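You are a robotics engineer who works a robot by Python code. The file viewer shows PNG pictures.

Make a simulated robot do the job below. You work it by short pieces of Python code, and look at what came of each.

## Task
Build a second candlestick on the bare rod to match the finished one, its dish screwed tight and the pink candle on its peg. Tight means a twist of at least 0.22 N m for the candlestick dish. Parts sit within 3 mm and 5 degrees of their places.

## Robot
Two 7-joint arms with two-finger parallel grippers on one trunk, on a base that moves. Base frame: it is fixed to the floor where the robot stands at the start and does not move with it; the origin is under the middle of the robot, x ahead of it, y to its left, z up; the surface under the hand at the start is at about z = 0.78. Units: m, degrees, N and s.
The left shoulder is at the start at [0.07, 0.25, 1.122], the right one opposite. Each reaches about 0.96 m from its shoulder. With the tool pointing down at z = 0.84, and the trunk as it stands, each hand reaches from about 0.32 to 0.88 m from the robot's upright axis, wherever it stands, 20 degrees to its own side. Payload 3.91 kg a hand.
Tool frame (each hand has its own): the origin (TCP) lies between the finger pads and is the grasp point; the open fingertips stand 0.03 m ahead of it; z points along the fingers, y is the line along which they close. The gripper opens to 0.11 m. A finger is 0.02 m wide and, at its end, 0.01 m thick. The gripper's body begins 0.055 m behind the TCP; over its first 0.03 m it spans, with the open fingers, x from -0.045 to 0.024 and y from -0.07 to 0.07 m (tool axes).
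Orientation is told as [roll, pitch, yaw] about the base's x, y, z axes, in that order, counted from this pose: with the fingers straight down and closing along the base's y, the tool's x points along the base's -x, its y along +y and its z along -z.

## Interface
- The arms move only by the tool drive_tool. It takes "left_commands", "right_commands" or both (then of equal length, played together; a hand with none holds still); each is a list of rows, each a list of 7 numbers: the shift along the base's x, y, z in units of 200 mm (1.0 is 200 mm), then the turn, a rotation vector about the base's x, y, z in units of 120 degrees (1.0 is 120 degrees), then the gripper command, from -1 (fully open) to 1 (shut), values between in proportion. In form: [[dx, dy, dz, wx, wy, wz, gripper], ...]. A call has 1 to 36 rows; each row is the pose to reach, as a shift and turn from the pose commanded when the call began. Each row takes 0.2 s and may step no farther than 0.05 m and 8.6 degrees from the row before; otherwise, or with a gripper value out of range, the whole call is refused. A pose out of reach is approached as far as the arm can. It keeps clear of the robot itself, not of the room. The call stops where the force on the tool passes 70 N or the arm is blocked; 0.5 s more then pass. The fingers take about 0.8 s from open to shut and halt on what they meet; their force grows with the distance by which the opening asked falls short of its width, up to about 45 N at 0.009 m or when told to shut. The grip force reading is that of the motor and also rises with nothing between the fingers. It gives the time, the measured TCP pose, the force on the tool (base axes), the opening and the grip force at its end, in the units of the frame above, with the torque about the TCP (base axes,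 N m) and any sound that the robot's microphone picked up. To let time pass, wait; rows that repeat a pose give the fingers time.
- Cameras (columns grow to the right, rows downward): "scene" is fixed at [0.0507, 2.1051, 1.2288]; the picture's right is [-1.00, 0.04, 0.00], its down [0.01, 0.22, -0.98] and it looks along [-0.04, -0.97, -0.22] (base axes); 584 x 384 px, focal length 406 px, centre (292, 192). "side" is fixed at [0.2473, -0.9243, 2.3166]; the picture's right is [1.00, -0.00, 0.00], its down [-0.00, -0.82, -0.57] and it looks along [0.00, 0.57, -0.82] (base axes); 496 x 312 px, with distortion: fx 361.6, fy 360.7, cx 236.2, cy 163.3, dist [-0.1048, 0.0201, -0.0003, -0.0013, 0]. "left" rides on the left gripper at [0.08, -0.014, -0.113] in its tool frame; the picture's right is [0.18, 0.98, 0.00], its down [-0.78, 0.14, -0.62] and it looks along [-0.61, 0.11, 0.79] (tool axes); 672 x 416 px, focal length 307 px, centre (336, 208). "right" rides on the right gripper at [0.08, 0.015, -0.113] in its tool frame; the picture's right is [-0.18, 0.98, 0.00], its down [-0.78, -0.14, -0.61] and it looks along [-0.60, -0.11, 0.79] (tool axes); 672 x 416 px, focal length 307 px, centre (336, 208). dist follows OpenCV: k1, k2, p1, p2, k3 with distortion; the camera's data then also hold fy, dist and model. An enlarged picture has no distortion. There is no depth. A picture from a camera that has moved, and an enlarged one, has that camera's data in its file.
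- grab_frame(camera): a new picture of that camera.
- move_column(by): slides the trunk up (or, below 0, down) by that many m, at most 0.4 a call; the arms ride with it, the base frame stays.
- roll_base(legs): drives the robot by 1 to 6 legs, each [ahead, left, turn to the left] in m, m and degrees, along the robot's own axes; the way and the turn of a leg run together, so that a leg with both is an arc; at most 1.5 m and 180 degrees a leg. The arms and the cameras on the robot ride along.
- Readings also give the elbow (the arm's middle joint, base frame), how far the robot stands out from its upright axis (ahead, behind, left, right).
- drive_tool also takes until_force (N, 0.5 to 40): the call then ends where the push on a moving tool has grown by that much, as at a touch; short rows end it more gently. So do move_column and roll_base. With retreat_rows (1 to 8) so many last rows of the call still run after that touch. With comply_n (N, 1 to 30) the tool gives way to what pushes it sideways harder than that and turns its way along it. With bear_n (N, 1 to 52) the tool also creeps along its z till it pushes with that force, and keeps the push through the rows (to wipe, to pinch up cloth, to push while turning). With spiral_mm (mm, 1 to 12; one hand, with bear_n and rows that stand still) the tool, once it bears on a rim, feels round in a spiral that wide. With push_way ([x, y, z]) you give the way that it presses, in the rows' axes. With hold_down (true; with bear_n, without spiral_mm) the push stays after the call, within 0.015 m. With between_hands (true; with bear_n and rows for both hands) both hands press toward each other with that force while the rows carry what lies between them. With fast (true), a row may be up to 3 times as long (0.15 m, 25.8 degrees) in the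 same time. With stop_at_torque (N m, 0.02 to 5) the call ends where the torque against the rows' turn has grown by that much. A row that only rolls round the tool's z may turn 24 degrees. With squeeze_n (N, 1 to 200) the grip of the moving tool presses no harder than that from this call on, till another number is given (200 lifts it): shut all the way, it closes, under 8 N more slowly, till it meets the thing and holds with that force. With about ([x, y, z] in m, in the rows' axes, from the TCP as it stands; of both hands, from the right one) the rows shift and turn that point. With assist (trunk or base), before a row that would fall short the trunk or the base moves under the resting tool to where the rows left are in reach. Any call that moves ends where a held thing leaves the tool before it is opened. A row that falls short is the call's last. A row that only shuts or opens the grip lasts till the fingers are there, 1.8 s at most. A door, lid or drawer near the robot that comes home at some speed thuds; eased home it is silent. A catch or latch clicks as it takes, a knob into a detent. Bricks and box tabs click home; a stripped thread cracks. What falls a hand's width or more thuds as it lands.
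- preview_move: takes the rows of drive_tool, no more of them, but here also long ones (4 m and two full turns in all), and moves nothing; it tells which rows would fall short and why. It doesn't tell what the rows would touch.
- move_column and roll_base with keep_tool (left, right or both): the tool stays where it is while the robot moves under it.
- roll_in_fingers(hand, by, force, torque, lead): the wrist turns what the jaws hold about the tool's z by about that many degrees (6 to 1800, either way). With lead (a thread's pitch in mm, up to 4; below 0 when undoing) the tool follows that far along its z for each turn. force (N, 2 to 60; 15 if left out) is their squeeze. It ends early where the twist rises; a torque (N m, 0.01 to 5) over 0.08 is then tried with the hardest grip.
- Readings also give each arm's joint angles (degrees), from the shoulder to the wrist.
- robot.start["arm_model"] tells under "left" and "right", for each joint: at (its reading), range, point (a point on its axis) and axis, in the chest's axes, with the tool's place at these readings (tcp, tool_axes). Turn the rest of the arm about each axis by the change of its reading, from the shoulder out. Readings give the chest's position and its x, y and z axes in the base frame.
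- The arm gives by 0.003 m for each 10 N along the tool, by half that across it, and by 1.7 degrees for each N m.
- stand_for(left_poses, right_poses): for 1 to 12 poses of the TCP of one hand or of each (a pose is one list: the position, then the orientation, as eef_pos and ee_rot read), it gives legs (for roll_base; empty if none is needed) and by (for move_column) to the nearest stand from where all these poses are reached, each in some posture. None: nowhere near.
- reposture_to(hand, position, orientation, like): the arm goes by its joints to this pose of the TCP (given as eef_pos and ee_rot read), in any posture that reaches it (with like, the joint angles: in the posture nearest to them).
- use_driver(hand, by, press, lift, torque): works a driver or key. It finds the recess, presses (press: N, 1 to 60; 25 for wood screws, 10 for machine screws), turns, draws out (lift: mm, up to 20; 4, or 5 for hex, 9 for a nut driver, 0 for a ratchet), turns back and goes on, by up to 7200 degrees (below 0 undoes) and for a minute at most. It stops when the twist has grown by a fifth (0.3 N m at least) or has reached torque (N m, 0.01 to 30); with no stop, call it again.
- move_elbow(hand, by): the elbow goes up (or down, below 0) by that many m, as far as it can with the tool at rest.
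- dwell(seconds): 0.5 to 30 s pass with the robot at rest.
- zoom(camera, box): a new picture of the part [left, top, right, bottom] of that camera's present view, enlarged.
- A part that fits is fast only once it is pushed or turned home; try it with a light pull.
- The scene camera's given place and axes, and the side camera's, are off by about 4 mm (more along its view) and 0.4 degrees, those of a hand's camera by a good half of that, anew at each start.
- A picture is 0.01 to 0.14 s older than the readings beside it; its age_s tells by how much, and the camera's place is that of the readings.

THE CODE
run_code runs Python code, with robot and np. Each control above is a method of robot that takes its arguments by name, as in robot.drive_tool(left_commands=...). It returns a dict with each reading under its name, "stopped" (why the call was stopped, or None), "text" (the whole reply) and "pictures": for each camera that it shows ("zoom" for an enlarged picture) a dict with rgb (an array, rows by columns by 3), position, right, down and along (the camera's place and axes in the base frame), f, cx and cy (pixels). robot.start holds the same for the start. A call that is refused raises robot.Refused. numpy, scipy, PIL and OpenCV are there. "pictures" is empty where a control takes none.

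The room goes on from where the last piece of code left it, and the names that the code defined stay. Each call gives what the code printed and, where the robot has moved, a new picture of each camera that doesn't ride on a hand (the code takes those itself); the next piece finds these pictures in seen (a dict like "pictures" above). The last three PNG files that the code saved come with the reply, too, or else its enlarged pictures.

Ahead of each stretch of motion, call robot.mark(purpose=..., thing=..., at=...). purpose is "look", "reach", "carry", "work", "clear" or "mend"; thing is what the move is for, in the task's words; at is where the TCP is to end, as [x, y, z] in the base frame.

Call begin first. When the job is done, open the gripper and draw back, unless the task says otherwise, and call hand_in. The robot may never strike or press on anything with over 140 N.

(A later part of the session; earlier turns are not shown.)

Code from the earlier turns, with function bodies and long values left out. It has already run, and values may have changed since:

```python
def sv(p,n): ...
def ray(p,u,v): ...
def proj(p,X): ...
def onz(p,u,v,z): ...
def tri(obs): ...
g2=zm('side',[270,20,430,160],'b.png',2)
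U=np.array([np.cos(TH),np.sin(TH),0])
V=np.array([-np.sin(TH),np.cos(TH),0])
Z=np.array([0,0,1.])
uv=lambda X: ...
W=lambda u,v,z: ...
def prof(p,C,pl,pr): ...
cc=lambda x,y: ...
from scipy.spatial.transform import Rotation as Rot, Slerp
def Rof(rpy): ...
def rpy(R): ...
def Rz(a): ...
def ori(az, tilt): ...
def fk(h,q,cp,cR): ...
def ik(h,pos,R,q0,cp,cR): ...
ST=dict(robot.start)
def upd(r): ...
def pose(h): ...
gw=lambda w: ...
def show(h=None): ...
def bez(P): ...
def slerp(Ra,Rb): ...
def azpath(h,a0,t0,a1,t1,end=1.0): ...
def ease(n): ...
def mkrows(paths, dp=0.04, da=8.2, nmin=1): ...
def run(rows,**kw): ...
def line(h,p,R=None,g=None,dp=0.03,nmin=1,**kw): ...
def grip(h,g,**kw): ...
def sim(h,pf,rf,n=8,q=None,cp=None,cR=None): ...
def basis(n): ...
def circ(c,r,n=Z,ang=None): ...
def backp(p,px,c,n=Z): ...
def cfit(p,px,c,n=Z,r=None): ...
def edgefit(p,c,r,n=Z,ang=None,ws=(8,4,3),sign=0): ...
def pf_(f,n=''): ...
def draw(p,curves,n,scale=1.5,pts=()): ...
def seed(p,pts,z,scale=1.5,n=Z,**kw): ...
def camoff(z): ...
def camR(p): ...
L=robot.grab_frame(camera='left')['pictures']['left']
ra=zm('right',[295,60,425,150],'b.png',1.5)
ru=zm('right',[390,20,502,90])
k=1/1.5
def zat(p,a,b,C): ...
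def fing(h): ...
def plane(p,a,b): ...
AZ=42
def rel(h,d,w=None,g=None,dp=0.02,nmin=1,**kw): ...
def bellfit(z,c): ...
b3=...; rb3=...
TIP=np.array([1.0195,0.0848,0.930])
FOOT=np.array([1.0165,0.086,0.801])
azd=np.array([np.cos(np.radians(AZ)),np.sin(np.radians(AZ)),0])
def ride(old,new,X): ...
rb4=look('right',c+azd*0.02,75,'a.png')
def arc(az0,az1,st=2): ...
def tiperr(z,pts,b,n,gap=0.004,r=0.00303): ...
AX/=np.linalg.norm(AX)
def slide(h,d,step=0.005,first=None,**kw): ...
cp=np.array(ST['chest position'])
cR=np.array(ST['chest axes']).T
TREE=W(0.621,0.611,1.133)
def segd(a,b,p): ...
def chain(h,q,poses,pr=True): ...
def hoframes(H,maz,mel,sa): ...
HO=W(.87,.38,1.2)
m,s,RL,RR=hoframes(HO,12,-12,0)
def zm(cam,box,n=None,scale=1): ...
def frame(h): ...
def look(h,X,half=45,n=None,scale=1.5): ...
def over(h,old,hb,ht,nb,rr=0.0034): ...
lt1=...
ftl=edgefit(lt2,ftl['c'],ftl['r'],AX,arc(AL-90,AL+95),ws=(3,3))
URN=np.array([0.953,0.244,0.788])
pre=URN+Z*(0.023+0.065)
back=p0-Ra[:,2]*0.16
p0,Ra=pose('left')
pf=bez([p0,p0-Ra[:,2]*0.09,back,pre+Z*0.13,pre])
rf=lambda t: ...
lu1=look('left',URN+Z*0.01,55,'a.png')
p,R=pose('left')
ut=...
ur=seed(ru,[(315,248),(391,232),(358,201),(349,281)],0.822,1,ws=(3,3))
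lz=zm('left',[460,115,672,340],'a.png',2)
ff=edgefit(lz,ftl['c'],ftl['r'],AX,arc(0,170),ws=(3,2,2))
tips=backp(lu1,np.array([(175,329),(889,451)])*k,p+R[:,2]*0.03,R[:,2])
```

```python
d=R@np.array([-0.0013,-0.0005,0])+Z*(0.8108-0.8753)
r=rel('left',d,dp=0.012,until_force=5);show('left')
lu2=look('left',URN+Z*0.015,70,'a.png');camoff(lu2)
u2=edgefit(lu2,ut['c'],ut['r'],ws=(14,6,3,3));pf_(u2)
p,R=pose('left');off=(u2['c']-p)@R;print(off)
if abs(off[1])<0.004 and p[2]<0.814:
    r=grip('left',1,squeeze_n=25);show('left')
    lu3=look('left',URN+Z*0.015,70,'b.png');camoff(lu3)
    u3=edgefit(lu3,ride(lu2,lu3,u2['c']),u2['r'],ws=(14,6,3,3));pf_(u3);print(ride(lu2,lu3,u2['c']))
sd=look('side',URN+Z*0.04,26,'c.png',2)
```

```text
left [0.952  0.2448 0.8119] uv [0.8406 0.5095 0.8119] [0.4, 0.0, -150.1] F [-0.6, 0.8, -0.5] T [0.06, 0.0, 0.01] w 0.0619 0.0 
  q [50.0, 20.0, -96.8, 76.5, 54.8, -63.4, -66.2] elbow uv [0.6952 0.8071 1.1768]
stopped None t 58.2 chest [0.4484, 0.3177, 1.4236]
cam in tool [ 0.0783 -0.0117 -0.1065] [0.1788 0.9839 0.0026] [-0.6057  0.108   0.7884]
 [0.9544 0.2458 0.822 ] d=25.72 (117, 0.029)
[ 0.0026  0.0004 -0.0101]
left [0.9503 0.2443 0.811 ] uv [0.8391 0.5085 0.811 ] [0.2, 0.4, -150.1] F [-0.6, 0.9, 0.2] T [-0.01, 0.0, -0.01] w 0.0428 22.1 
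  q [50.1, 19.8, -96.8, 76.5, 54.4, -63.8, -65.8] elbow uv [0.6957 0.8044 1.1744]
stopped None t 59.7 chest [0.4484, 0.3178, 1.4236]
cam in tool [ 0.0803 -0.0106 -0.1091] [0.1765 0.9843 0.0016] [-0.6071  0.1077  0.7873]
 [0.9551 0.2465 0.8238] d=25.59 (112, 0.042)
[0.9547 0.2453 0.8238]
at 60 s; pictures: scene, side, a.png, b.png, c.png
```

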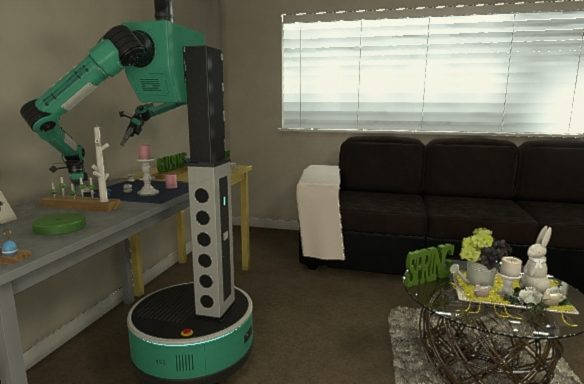

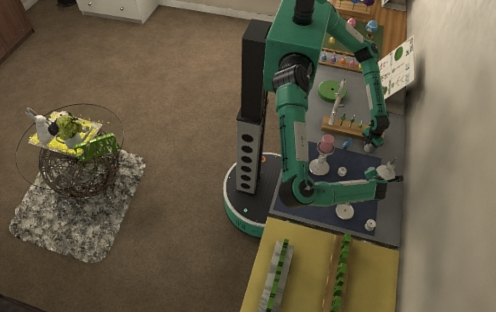

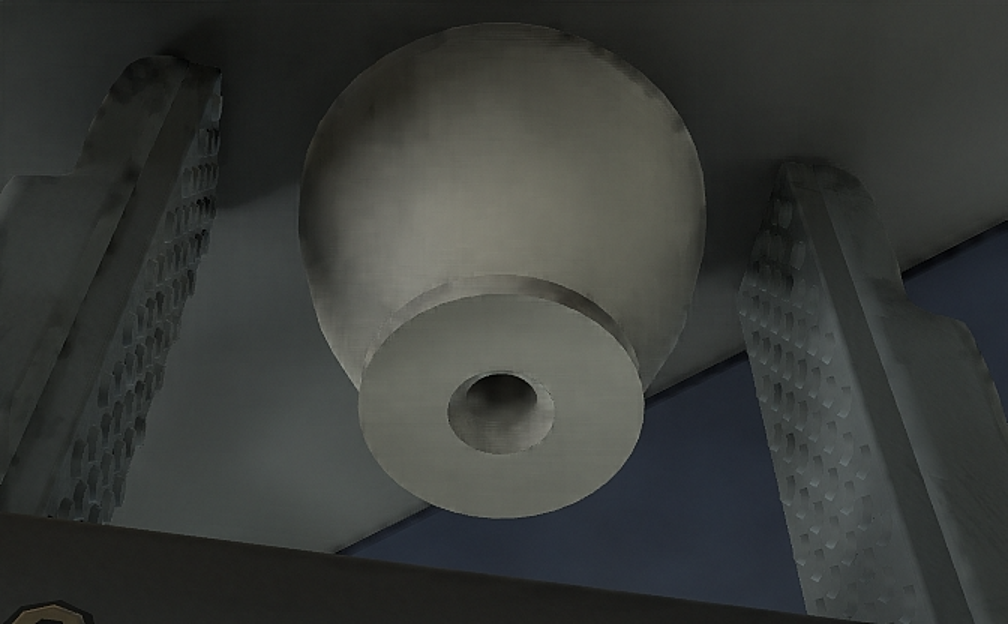

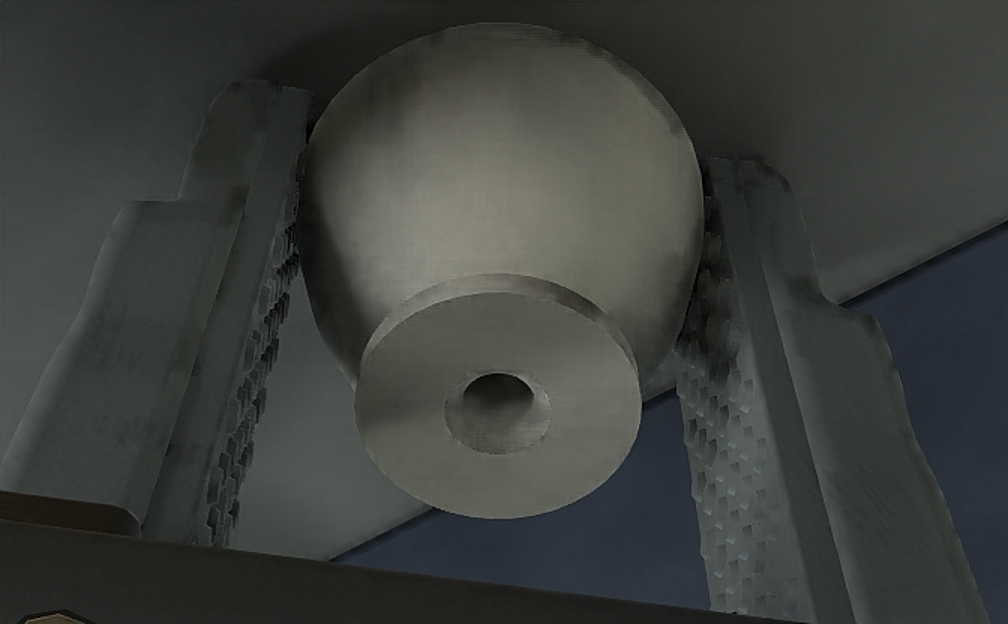

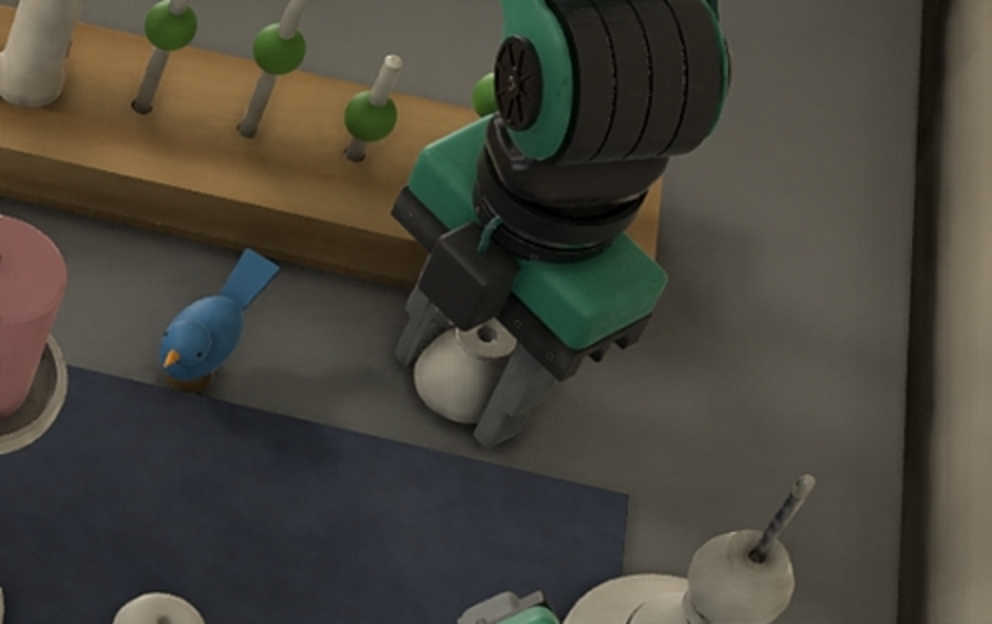

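```python
def handpts(p,R,w,h):
    P=[[x,s*y,z] for x in(-.01,0,.01) for s in(-1,1) for y in(w/2,w/2+.012) for z in np.linspace(-.055,.03,12)]
    P+=[[x,y,z] for x in(-.045,-.01,.024) for y in np.linspace(-.07,.07,7) for z in(-.055,-.085,-.11)]
    sy=0.015 if h=='right' else -0.015
    P+=[[x,sy+y,z] for x in(.072,.105) for y in(-.017,.017) for z in(-.105,-.14)]
    P+=[[.05*np.cos(a),.05*np.sin(a),z] for a in np.arange(0,6.28,.7) for z in(-.14,-.19,-.24)]
    return p+np.array(P)@R.T
from scipy.spatial.distance import cdist
pL,RaL=pose('left');pR,RaR=pose('right')
tL=HO-m*0.023;tR=HO-RR[:,2]*0.079
pfL=bez([pL,pL+Z*0.22,tL+V*0.08-Z*0.03,tL]);rfL=lambda t:slerp(RaL,RL)(np.clip((t-0.2)/0.8,0,1))
pfR=bez([pR,tR-RR[:,2]*0.1,tR]);rfR=slerp(RaR,RR)
print([round(cdist(handpts(pfL(t),rfL(t),.043,'left'),handpts(pfR(t),rfR(t),.067,'right')).min(),3) for t in np.linspace(0,1,11)])
print([round((handpts(pfL(t),rfL(t),.043,'left')@U).max(),3) for t in np.linspace(0,1,11)])
q=np.array(ST['left_joint angles'])
for t in np.linspace(0,1,9):
    q,e=ik('left',pfL(t),rfL(t),q,cp,cR);P,_=fk('left',q,cp,cR)
    print(q.round(0),uv(P[3]).round(2),round(min(segd(P[1],P[3],TREE),segd(P[3],P[5],TREE),segd(P[4],P[5],TREE)),3))
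sim('right',pfR,rfR,4)
rows=mkrows({'left':(pfL,rfL,None),'right':(pfR,rfR,None)},dp=0.035,da=7);print(len(rows['left_commands']))
print(robot.preview_move(**rows)['text'])
ext={kk:v+[list(v[-1])] for kk,v in rows.items()};ext['right_commands'][-1][:3]=list(map(float,np.array(ext['right_commands'][-1][:3])+RR[:,2]*0.06/0.2))
print(robot.preview_move(**ext)['text'])
```

```text
[np.float64(0.264), np.float64(0.24), np.float64(0.216), np.float64(0.216), np.float64(0.21), np.float64(0.205), np.float64(0.184), np.float64(0.153), np.float64(0.114), np.float64(0.076), np.float64(0.038)]
[np.float64(0.912), np.float64(0.913), np.float64(0.915), np.float64(0.919), np.float64(0.926), np.float64(0.932), np.float64(0.934), np.float64(0.933), np.float64(0.932), np.float64(0.928), np.float64(0.925)]
[ 50.  20. -97.  76.  55. -64. -66.] [0.7  0.8  1.17] 0.151
[ 55.  24. -95.  88.  57. -72. -62.] [0.71 0.83 1.21] 0.164
[ 59.  28. -90.  96.  63. -74. -60.] [0.71 0.85 1.23] 0.184
[ 59.  33. -83. 101.  72. -71. -57.] [0.7  0.89 1.24] 0.209
[ 58.  36. -76. 104.  80. -66. -54.] [0.69 0.91 1.25] 0.228
[ 55.  38. -70. 106.  87. -59. -51.] [0.68 0.92 1.24] 0.237
[ 52.  38. -64. 108.  91. -51. -46.] [0.66 0.92 1.23] 0.233
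[ 47.  37. -61. 110.  91. -41. -41.] [0.65 0.91 1.2 ] 0.215
[ 42.  34. -58. 111.  88. -30. -34.] [0.64 0.9  1.17] 0.183
0.25 [ 38.  68. -63. 105. -47.  45. -29.] 0.0 el [ 0.51 -0.18  1.3 ] wr [0.81 0.01 1.18]
0.5 [ 34.  66. -59. 108. -33.  42. -25.] 0.0 el [ 0.51 -0.17  1.28] wr [0.8  0.04 1.19]
0.75 [ 29.  61. -54. 110. -20.  37. -22.] 0.0 el [ 0.52 -0.16  1.25] wr [0.8  0.08 1.17]
1.0 [ 22.  52. -48. 111. -11.  30. -21.] 0.0 el [ 0.52 -0.12  1.19] wr [0.79 0.13 1.15]
20
every row is in reach
every row is in reach
at 60 s; pictures: scene, side
```

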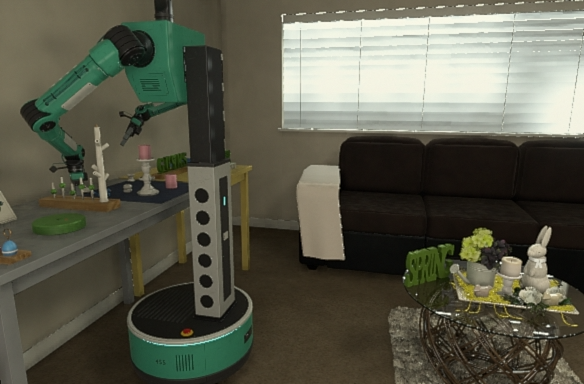

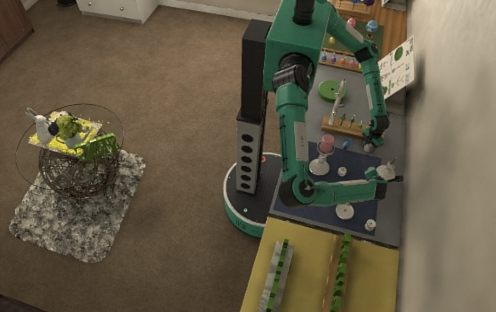

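```python
robot.mark(purpose='carry',thing='urn bead',at=list(map(float,tL)))
r=run(rows);show()
rh1=look('right',HO,60,'a.png');lh1=look('left',HO,100,'b.png');camoff(rh1);camoff(lh1)
sd=look('side',HO,36,'c.png',2)
```

```text
left [0.9448 0.1346 1.2036] uv [0.8656 0.4019 1.2036] [-1.5, -78.6, -93.3] F [0.1, 0.0, -0.3] T [0.03, 0.0, 0.01] w 0.0428 21.7 
  q [42.7, 34.6, -59.8, 111.0, 89.3, -27.9, -34.9] elbow uv [0.6391 0.8998 1.1833]
right [0.8981 0.0476 1.1856] uv [0.846  0.3051 1.1856] [-100.3, -6.1, 145.7] F [-0.8, -0.2, -0.3] T [-0.01, 0.02, 0.0] w 0.0665 0.1 
  q [22.6, 52.9, -48.6, 111.0, -9.2, 29.8, -22.5] elbow uv [ 0.5147 -0.1238  1.196 ]
stopped None t 64.0 chest [0.4484, 0.3201, 1.4234]
cam in tool [ 0.0787  0.0142 -0.1132] [-0.1791  0.9838 -0.0007] [-0.6064 -0.1099  0.7876]
cam in tool [ 0.0781 -0.0091 -0.1098] [ 0.1771  0.9842 -0.0013] [-0.6032  0.1096  0.7901]
at 64 s; pictures: scene, side, a.png, b.png, c.png
```

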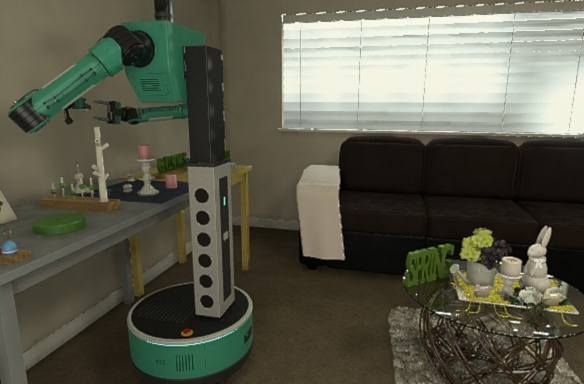

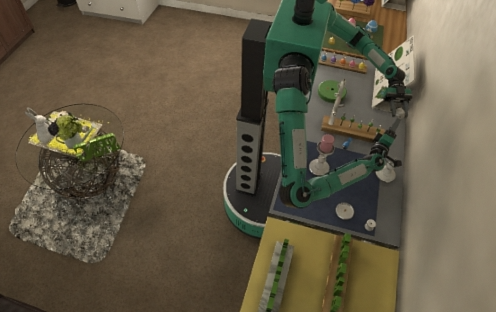

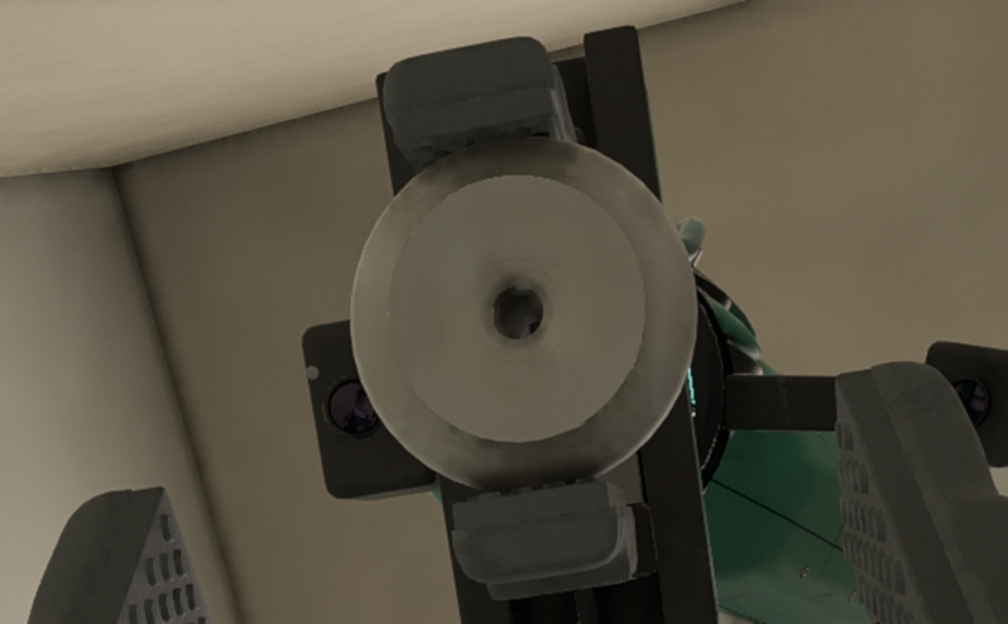

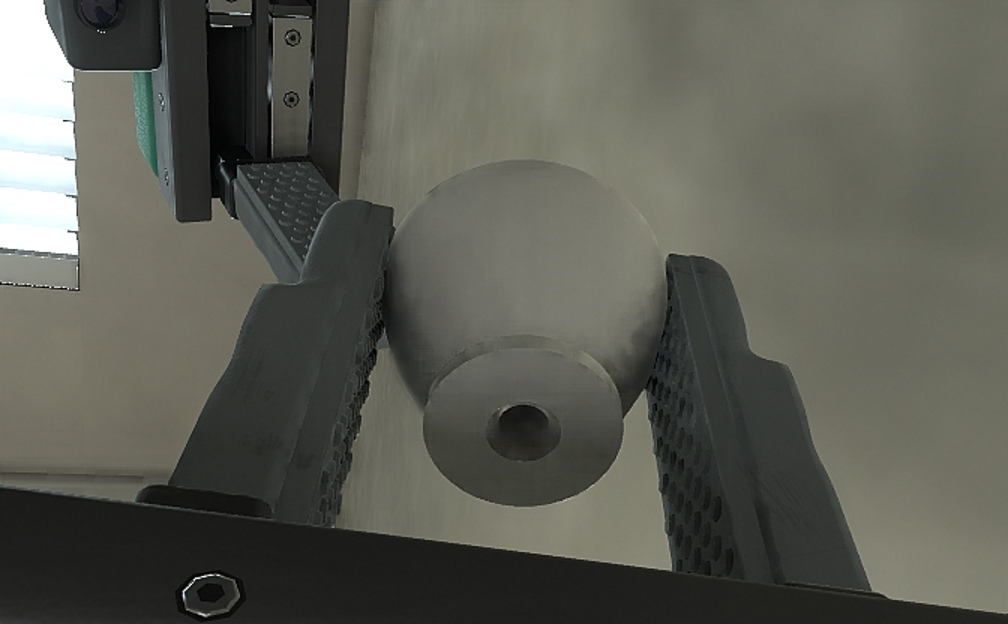

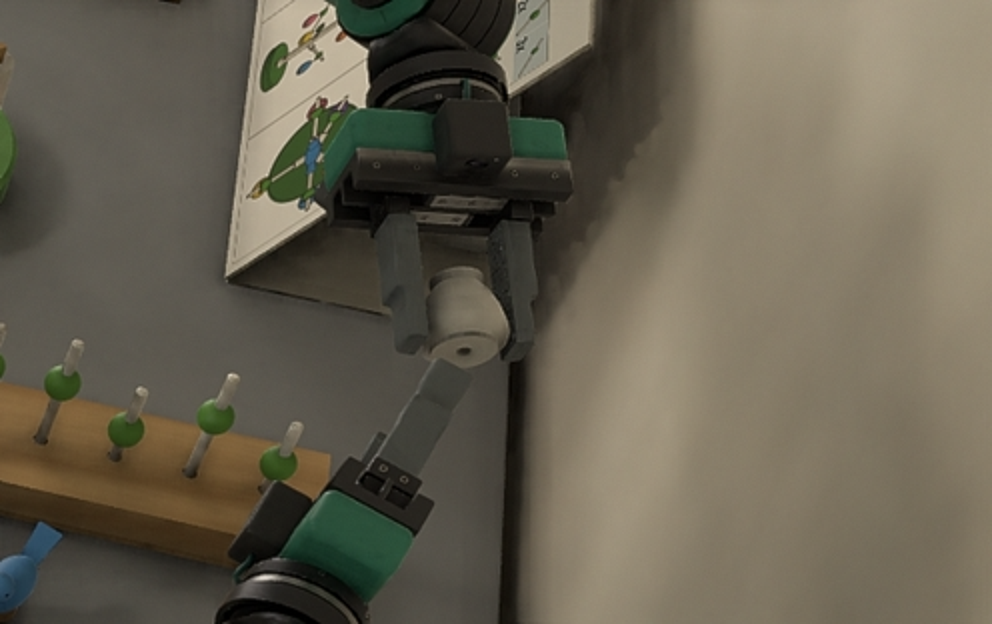

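```python
mL=camR(lh1)@camR(lu2).T@(-Z);print(m,mL,np.degrees(np.arccos(m@mL)))
un=edgefit(lh1,ride(lu3,lh1,u3['c']),u3['r'],-mL,ws=(5,3,3));pf_(un,'narrow');print(ride(lu3,lh1,u3['c']))
ringL=un['c']+mL*0.036;print('ring by left',ringL,HO)
rg=seed(rh1,[(351,315),(698,310),(400,190),(650,435)],HO,n=mL);pf_(rg,'ring')
tf=seed(rh1,[(387,310),(645,308),(516,175),(517,442)],HO+mL*0.009,n=mL,ws=(4,3,3));pf_(tf,'face')
p,R=pose('right');off=(rg['c']-p)@R;print('ring in tool',off,(ringL-p)@R,'axis in tool',mL@R)
tips=backp(rh1,np.array([(164,487),(836,375)])*k,p+R[:,2]*0.03,R[:,2]);print((tips-p)@R)
```

```text
code39:1: RuntimeWarning: invalid value encountered in arccos
  mL=camR(lh1)@camR(lu2).T@(-Z);print(m,mL,np.degrees(np.arccos(m@mL)))
[-0.0818 -0.9747 -0.2079] [-0.0861 -0.9759 -0.2009] nan
narrow [0.9482 0.1479 1.2027] d=25.64 (105, 0.044)
[0.9482 0.1479 1.2027]
ring by left [0.9451 0.1128 1.1954] [0.9427 0.1123 1.2   ]
ring [0.9418 0.1127 1.1983] d=44.16 (99, 0.048)
face [0.941  0.104  1.1965] d=31.32 (106, 0.058)
ring in tool [-0.002   0.0016  0.0794] [0.001  0.0045 0.0808] axis in tool [ 0.4974 -0.0063 -0.8675]
[[ 0.0076 -0.0338  0.03  ]
 [ 0.0077  0.0336  0.03  ]]
at 64 s; pictures: none, as the robot has not moved
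```

```python
d=R@np.array([0.0,0.0019,0.062])
robot.mark(purpose='reach',thing='urn bead',at=list(map(float,p+d)))
r=rel('right',d,dp=0.012,until_force=5);show()
rh2=look('right',HO,72,'a.png');lh2=look('left',HO,100,'b.png');camoff(rh2)
rg2=edgefit(rh2,rg['c'],rg['r'],mL,ws=(14,6,3,3));pf_(rg2)
tf2=edgefit(rh2,rg2['c']+mL*.009,tf['r'],mL,ws=(5,3,3));pf_(tf2)
CRc=np.array([[-0.178,0.984,0.0],[-0.775,-0.140,-0.616],[-0.6057,-0.110,0.788]]).T;CRp=np.array([0.080,0.0142,-0.1128])
def intool(z,X): return CRp+CRc@camR(z).T@(X-z['position'])
print('ring',intool(rh2,rg2['c']),'before',intool(rh1,rg['c']),'tips',[intool(rh1,t) for t in tips],'bell lip',intool(rb3,b3['c']))
sd=look('side',HO,30,'c.png',2)
```

```text
left [0.9452 0.1349 1.2035] uv [0.8659 0.4023 1.2035] [-1.2, -78.6, -93.6] F [1.0, 0.4, -0.5] T [0.01, -0.03, 0.01] w 0.0428 21.5 
  q [42.8, 34.6, -59.8, 111.0, 89.3, -28.0, -34.9] elbow uv [0.6399 0.9003 1.1823]
right [0.9342 0.1    1.1951] uv [0.8654 0.3657 1.1951] [-100.3, -6.0, 145.7] F [-0.1, -0.6, 0.2] T [-0.02, 0.03, 0.01] w 0.0665 0.0 
  q [29.3, 45.9, -54.1, 109.7, -12.8, 23.2, -19.6] elbow uv [ 0.5589 -0.0874  1.1771]
stopped None t 66.9 chest [0.4495, 0.3199, 1.4243]
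cam in tool [ 0.0815  0.0146 -0.114 ] [-0.1802  0.9837  0.0015] [-0.6069 -0.1124  0.7869]
 [0.9446 0.1126 1.1981] d=44.02 (81, 0.07)
 [0.9437 0.1038 1.1963] d=31.22 (115, 0.046)
ring [-0.0001 -0.0002  0.0179] before [-0.0005  0.0015  0.08  ] tips [array([ 0.009 , -0.0339,  0.0305]), array([0.0091, 0.0335, 0.0305])] bell lip [ 0.0024 -0.0002  0.0256]
at 67 s; pictures: scene, side, a.png, b.png, c.png
```

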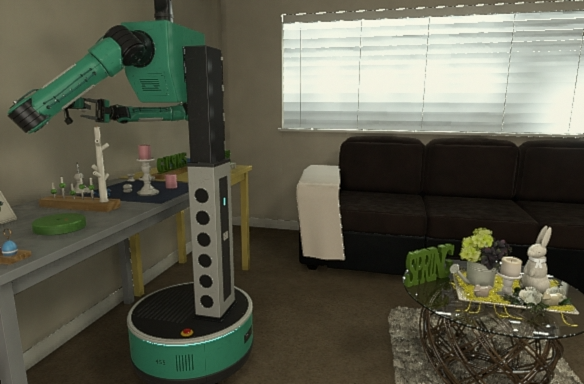

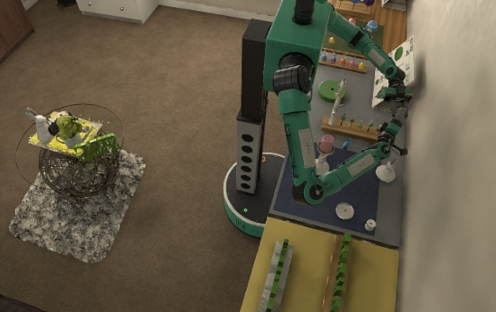

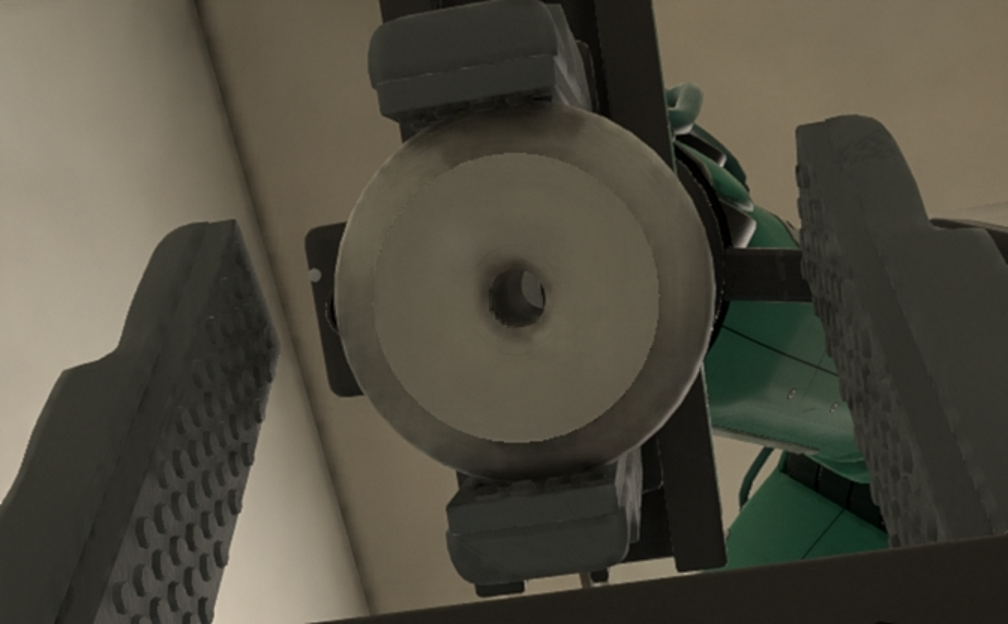

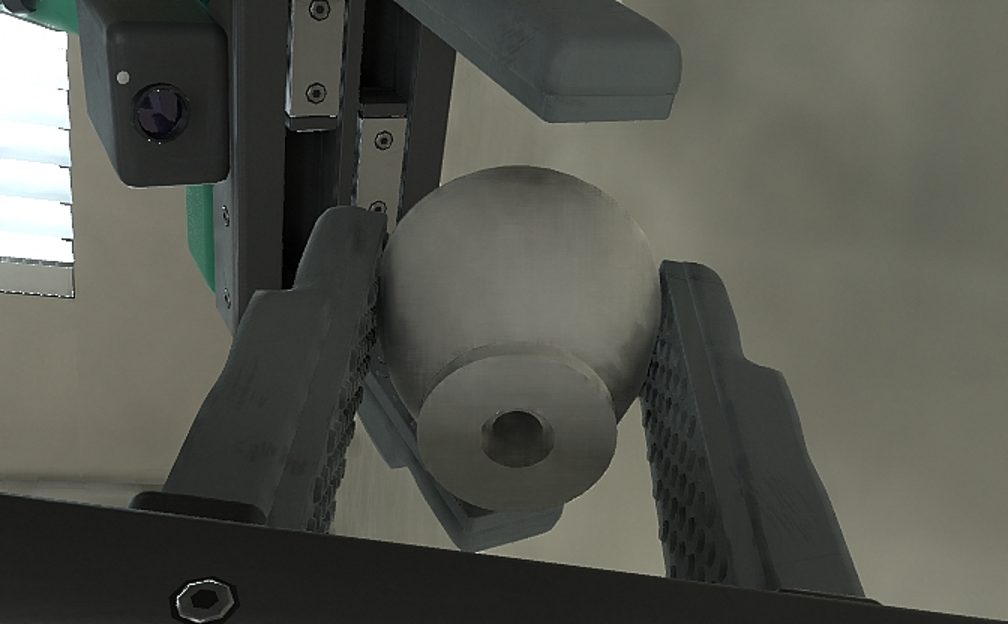

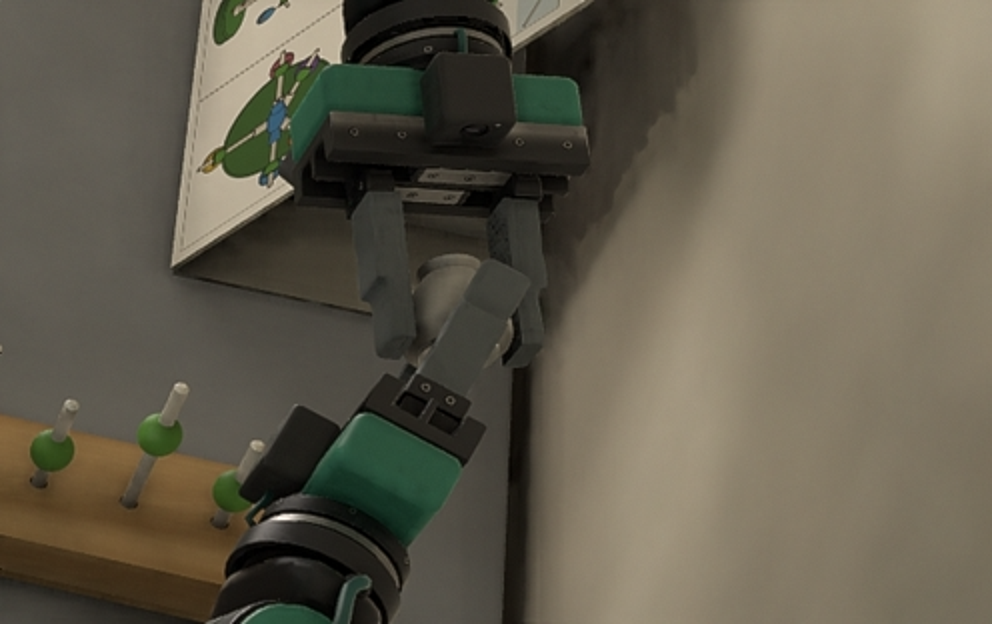

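```python
r=grip('right',1,squeeze_n=28);show()
if 0.040<ST['right_grip_width']<0.046 and ST['right_grasp_force']>10:
    robot.mark(purpose='clear',thing='urn bead',at=list(map(float,pose('left')[0]-m*0.1)))
    r=grip('left',gw(0.062));show()
rh3=look('right',HO,60,'a.png');lh3=look('left',HO,80,'b.png')
rg3=edgefit(rh3,ride(rh2,rh3,rg2['c']),rg['r'],mL,ws=(8,3,3));pf_(rg3);print(ride(rh2,rh3,rg2['c']))
tf3=edgefit(rh3,ride(rh2,rh3,tf2['c']),tf['r'],mL,ws=(5,3,3));pf_(tf3);print(ride(rh2,rh3,tf2['c']))
rh4_=look('right',tf3['c'],16,'c.png')
```

```text
left [0.9453 0.135  1.2034] uv [0.8659 0.4025 1.2034] [-1.3, -78.3, -93.5] F [0.7, 0.5, -0.7] T [0.05, -0.03, 0.0] w 0.0428 22.3 
  q [42.8, 34.6, -59.8, 111.0, 89.2, -28.0, -34.7] elbow uv [0.6399 0.9003 1.1823]
right [0.9338 0.0997 1.195 ] uv [0.8651 0.3653 1.195 ] [-100.4, -5.9, 145.8] F [-0.2, -1.5, 0.1] T [-0.01, -0.03, 0.03] w 0.0428 26.0 
  q [29.1, 45.8, -53.8, 109.6, -12.7, 23.4, -19.9] elbow uv [ 0.5564 -0.0856  1.1732]
stopped None t 68.2 chest [0.4493, 0.3198, 1.4243]
left [0.948  0.1348 1.205 ] uv [0.8686 0.403  1.205 ] [-0.6, -78.3, -94.3] F [-1.1, -0.9, -0.9] T [-0.01, 0.02, 0.01] w 0.0618 0.0 
  q [43.0, 34.5, -59.9, 110.9, 89.0, -28.0, -34.7] elbow uv [0.6401 0.9004 1.181 ]
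right [0.9339 0.0998 1.1949] uv [0.8652 0.3655 1.1949] [-100.4, -5.9, 145.8] F [-0.1, 0.1, -0.6] T [-0.02, 0.0, 0.0] w 0.0428 26.1 
  q [29.1, 45.8, -53.9, 109.6, -12.7, 23.4, -19.9] elbow uv [ 0.5564 -0.0856  1.1732]
stopped None t 68.8 chest [0.4494, 0.3198, 1.4243]
 [0.9444 0.1143 1.1965] d=43.88 (100, 0.067)
[0.9439 0.1142 1.1968]
 [0.9436 0.1055 1.1947] d=31.14 (111, 0.039)
[0.9431 0.1055 1.195 ]
at 69 s; pictures: scene, side, a.png, b.png, c.png
```

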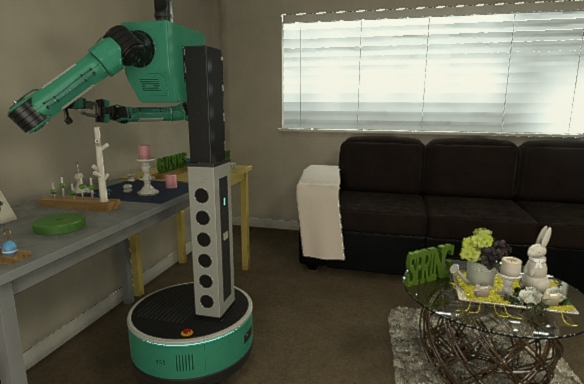

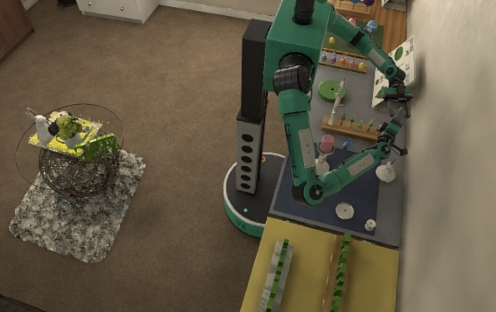

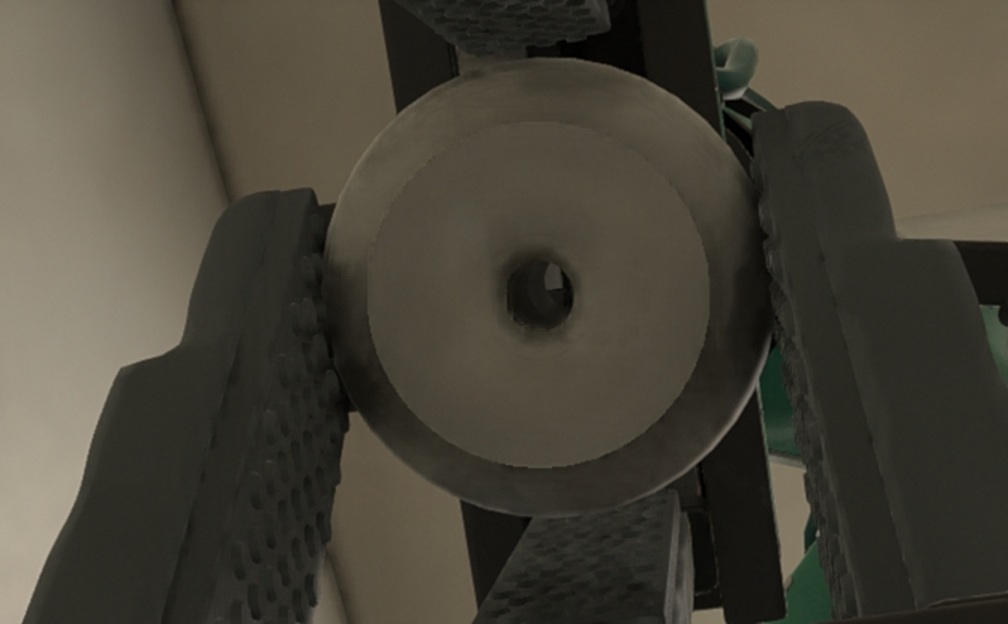

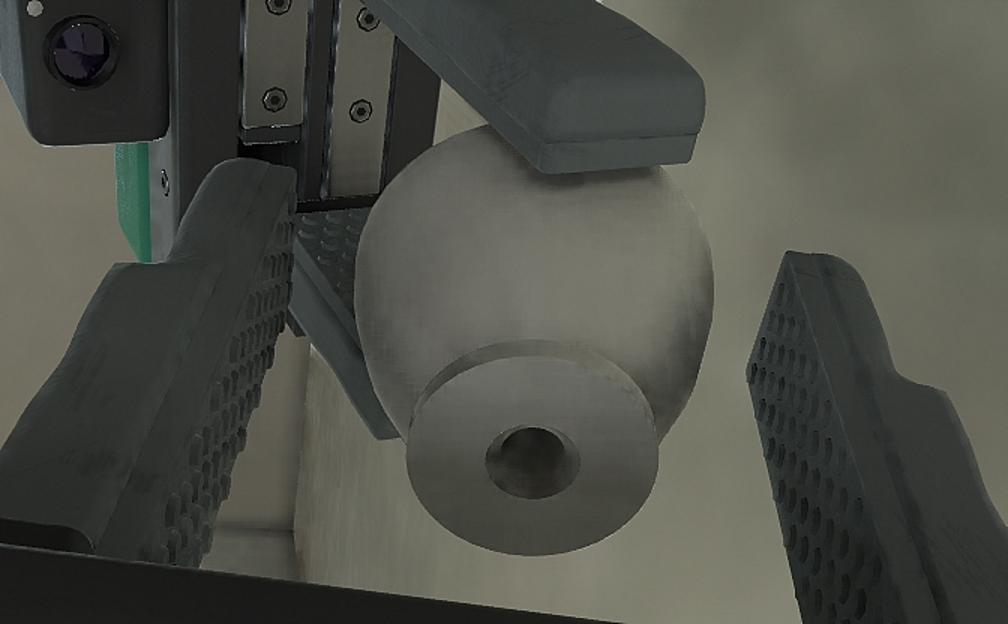

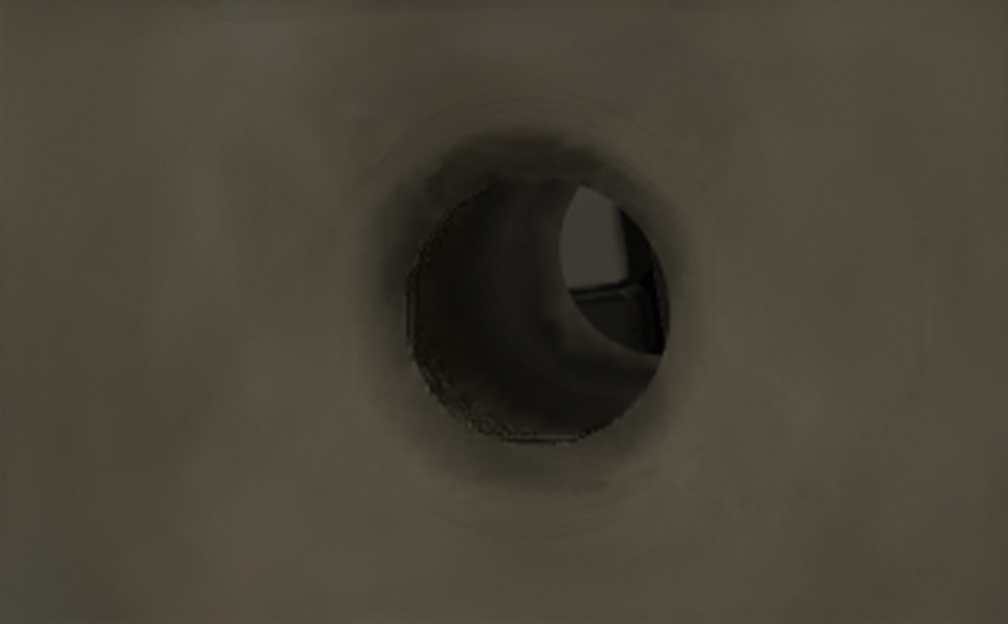

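```python
mL/=np.linalg.norm(mL)
ut_=tf3['c'];e=tiperr(rh4_,[(580,186),(565,215),(559,250),(567,290),(590,325),(625,347),(661,354)],ut_,mL,0.0425,0.0034)
nu=mL*0.0425-e;nu/=np.linalg.norm(nu);print(e*1000,np.degrees(np.arccos(nu@mL)))
ub_=ut_-nu*0.044
pL,RaL=pose('left');pR,RaR=pose('right')
tL=W(0.88,0.59,1.13);_,_,RLp,_=hoframes(HO,12,-46,0)
pfL=bez([pL,pL-m*0.13,tL]);rfL=lambda t:slerp(RaL,RLp)(np.clip((t-0.25)/0.75,0,1))
q=np.array(ST['left_joint angles'])
for t in np.linspace(0,1,6):
    q,e=ik('left',pfL(t),rfL(t),q,cp,cR);P,_=fk('left',q,cp,cR)
    print(q.round(0),uv(P[3]).round(2),uv(P[5]).round(2),round(min(segd(P[1],P[3],TREE),segd(P[3],P[5],TREE),segd(P[4],P[5],TREE)),3))
Rt=ori(42,30);Rt=Rot.from_rotvec(np.cross(Rt@RaR.T@nu,AX)).as_matrix()@Rt
tR=TIP+Z*0.014-azd*0.038+Rt@RaR.T@(pR-ub_)
pfR=bez([pR,tR+Z*0.1,tR]);rfR=lambda t:slerp(RaR,Rt)(min(1,t/0.9))
sim('right',pfR,rfR,4)
rowsL=mkrows({'left':(pfL,rfL,None)},dp=0.035);rowsR=mkrows({'right':(pfR,rfR,None)},dp=0.03,da=7)
print(robot.preview_move(**rowsL)['text'])
print('sign top',tri([(g2,775/2,73/2),(g2,775/2,73/2),(L,0,30)]) if False else '', uv(tri([(g2,772/2,275/2),(L,127,38)])[0]))
```

```text
[ 0.0825  0.0073 -0.0708] 0.14696402222123214
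[ 43.  34. -60. 110.  90. -28. -36.] [0.64 0.9  1.18] [0.83 0.59 1.24] 0.188
[ 40.  40. -55. 113.  97. -30. -42.] [0.62 0.93 1.19] [0.82 0.63 1.25] 0.203
[ 42.  46. -56. 115.  97. -35. -39.] [0.6  0.97 1.22] [0.82 0.67 1.27] 0.23
[ 45.  50. -57. 115.  95. -42. -36.] [0.6  0.99 1.24] [0.83 0.69 1.28] 0.254
[ 47.  53. -59. 114.  93. -48. -35.] [0.6  0.99 1.26] [0.84 0.71 1.28] 0.27
[ 49.  52. -62. 110.  89. -54. -35.] [0.6  0.99 1.26] [0.85 0.72 1.27] 0.278
0.25 [ 47.  48. -70. 100. -33.  32. -17.] 0.0 el [ 0.61 -0.1   1.24] wr [0.87 0.17 1.17]
0.5 [ 60.  46. -84.  96. -57.  35. -13.] 0.0 el [ 0.66 -0.09  1.28] wr [0.9  0.18 1.19]
0.75 [ 68.  42. -95.  96. -89.  37.  -2.] 0.0 el [ 0.69 -0.07  1.31] wr [0.9  0.22 1.19]
1.0 [  68.   38. -100.   95. -111.   40.    5.] 0.0 el [ 0.71 -0.04  1.3 ] wr [0.88 0.26 1.16]
every row is in reach
sign top  [1.0005 0.8459 1.0312]
at 69 s; pictures: scene, side
```

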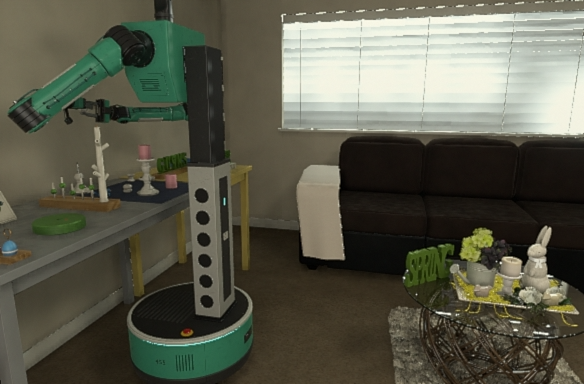

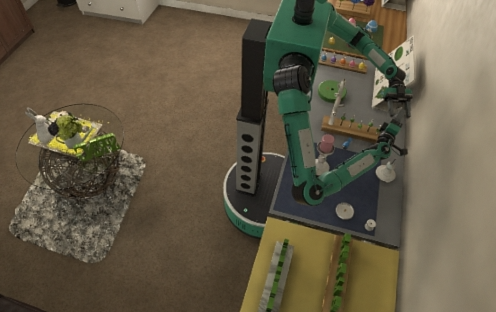

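```python
robot.mark(purpose='clear',thing='urn bead',at=list(map(float,tL)))
r=run(rowsL);show('left')
pv=robot.preview_move(**rowsR)['text'];print(pv)
if not r['stopped'] and pv=='every row is in reach':
    robot.mark(purpose='carry',thing='urn bead',at=list(map(float,FOOT+AX*0.077+Rt@RaR.T@(pR-ub_))))
    r=run(rowsR);show('right')
    f=frame('right');c=ride(rh3,f,ut_)
    ru4=look('right',c+azd*0.018,80,'a.png');rt5=look('right',TIP,35,'b.png')
    lv=look('left',TIP-[0,0,.03],90,'c.png')
```

```text
left [1.0108 0.3111 1.1292] uv [0.8777 0.59   1.1292] [0.1, -44.4, -94.8] F [0.0, 0.1, 0.1] T [0.04, -0.02, -0.01] w 0.0618 0.0 
  q [49.3, 52.9, -62.6, 110.4, 89.0, -53.0, -34.4] elbow uv [0.6006 0.9949 1.2668]
stopped None t 71.6 chest [0.4498, 0.32, 1.4224]
every row is in reach
right [0.9848 0.0529 0.9947] uv [0.9275 0.3353 0.9947] [-2.0, 28.3, -138.9] F [-0.9, 0.3, -0.2] T [-0.01, 0.03, 0.0] w 0.0428 26.2 
  q [78.4, 35.6, -113.9, 95.6, -107.7, 32.5, 10.1] elbow uv [ 0.7311 -0.0282  1.3465]
stopped None t 75.8 chest [0.4515, 0.3206, 1.423]
at 76 s; pictures: scene, side, a.png, b.png, c.png
```

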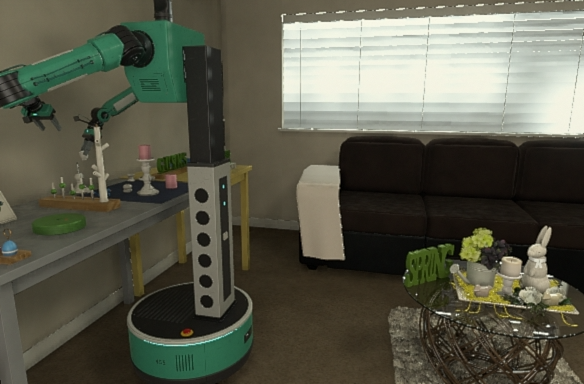

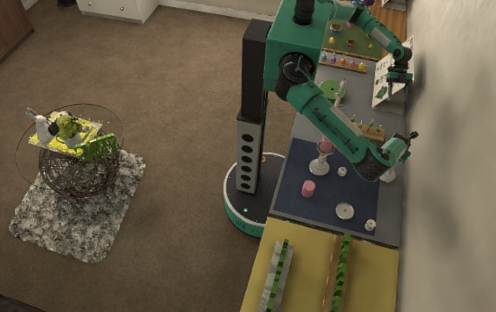

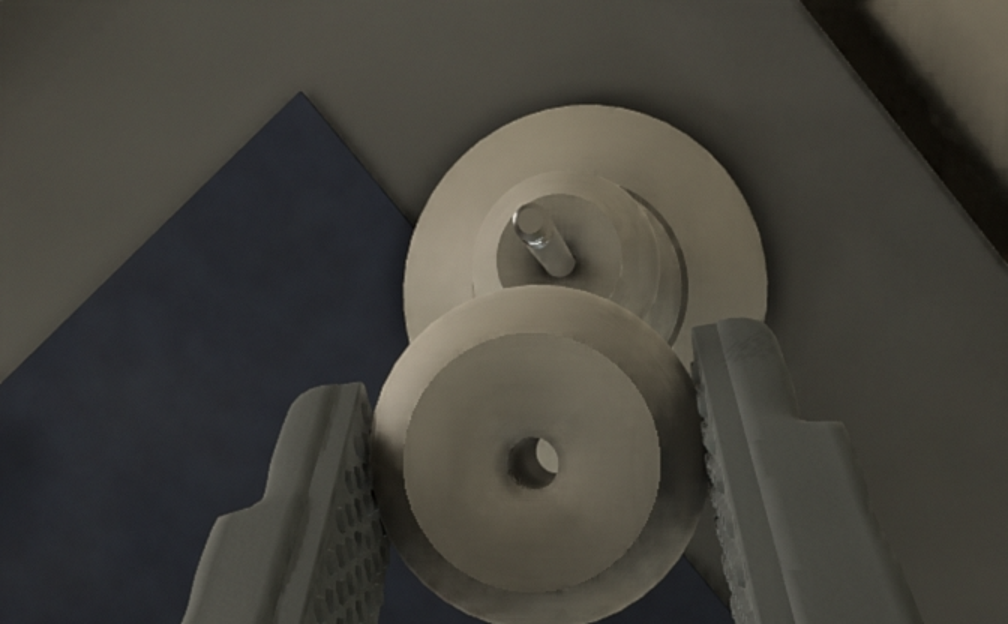

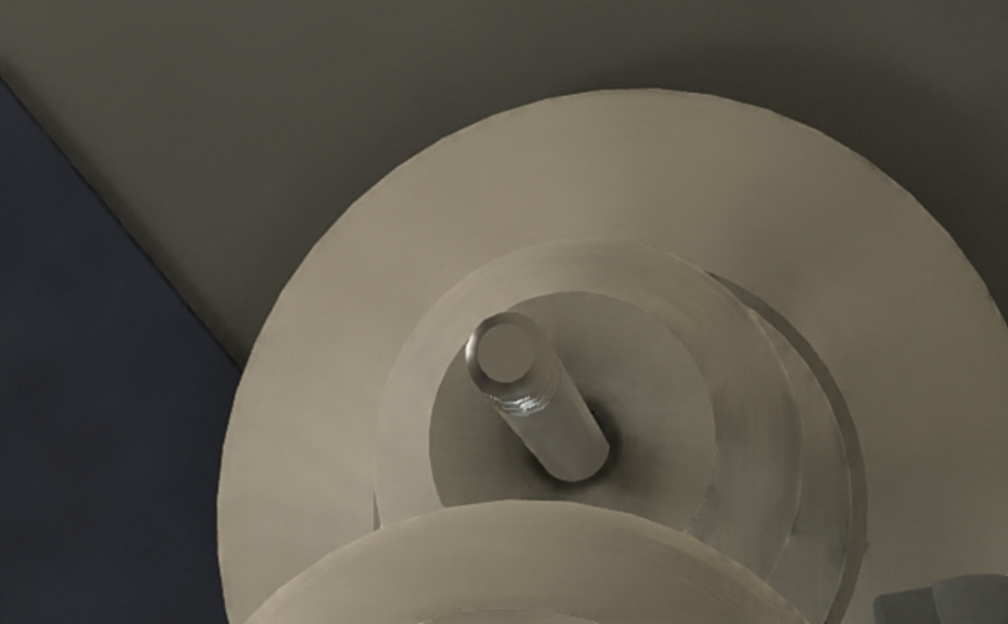

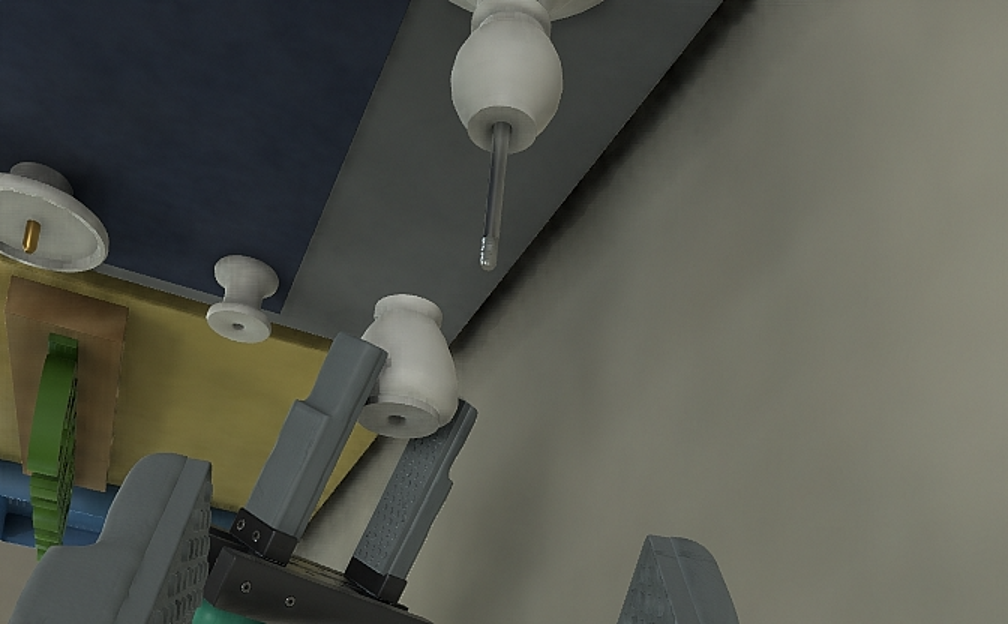

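```python
fo5=seed(ru4,[(403,292),(767,288),(590,104)],0.786,ang=arc(AZ-95,AZ+100));fo5=edgefit(ru4,fo5['c'],fo5['r'],AX,arc(AZ-95,AZ+100),ws=(3,3));pf_(fo5,'foot out')
tp5=seed(rt5,[(478,352),(535,352),(506,323),(507,382)],0.930,ws=(3,2,2));pf_(tp5,'tip')
d=tp5['c']-fo5['c'];n_=camR(rt5)@camR(rh3).T@nu;t_=ride(rh3,rt5,ut_);b_=t_-n_*0.044
print('axis',np.degrees(d/np.linalg.norm(d)),'urn',np.degrees(n_),b_)
ft_=edgefit(ru4,t_,tf3['r'],n_,ws=(4,3));pf_(ft_);print(t_)
lv0=look('left',TIP-[0,0,.015],36,'c.png')
d=tp5['c']+AX*0.004-b_;d[:2]*=0.97
p0,Ra=pose('right')
r=run(mkrows({'right':(bez([p0,p0+d*[.8,.8,0],p0+d]),slerp(Ra,Ra),None)},dp=0.015));show('right')
z1,z2,hb2,ht2,nb2=over('right',rt5,b_+n_*0.0015,t_,n_);print(hb2)
fo2=edgefit(z2,fo5['c'],fo5['r'],AX,np.r_[arc(AZ-75,AZ-15),arc(AZ+155,AZ+200)],ws=(8,3,3));pf_(fo2);print('by foot',(tp5['c']+fo2['c']-fo5['c']-hb2)*1000)
```

```text
foot out [1.0135 0.0839 0.786 ] d=101.89 (96, 0.051)
tip [1.0172 0.0834 0.93  ] d=4.01 (102, 0.016)
axis [ 1.4568 -0.22   57.2768] urn [ 1.5911 -0.1468 57.2724] [0.9901 0.0587 0.9425]
 [0.9913 0.0585 0.9865] d=31.13 (116, 0.04)
[0.9913 0.0585 0.9865]
right [1.0117 0.0756 0.9854] uv [0.9467 0.3648 0.9854] [-2.0, 28.3, -139.0] F [-0.3, 0.4, -0.4] T [0.06, 0.01, -0.03] w 0.0428 26.1 
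  q [77.8, 30.4, -113.7, 90.3, -105.7, 32.2, 9.6] elbow uv [0.7478 0.0016 1.3423]
stopped None t 77.0 chest [0.4517, 0.3207, 1.4234]
[1.0175 0.083  0.9363]
 [1.0145 0.0846 0.786 ] d=101.90 (35, 0.05)
by foot [ 0.6677  1.0326 -6.3452]
at 77 s; pictures: scene, side, c.png, b.png, a.png
```

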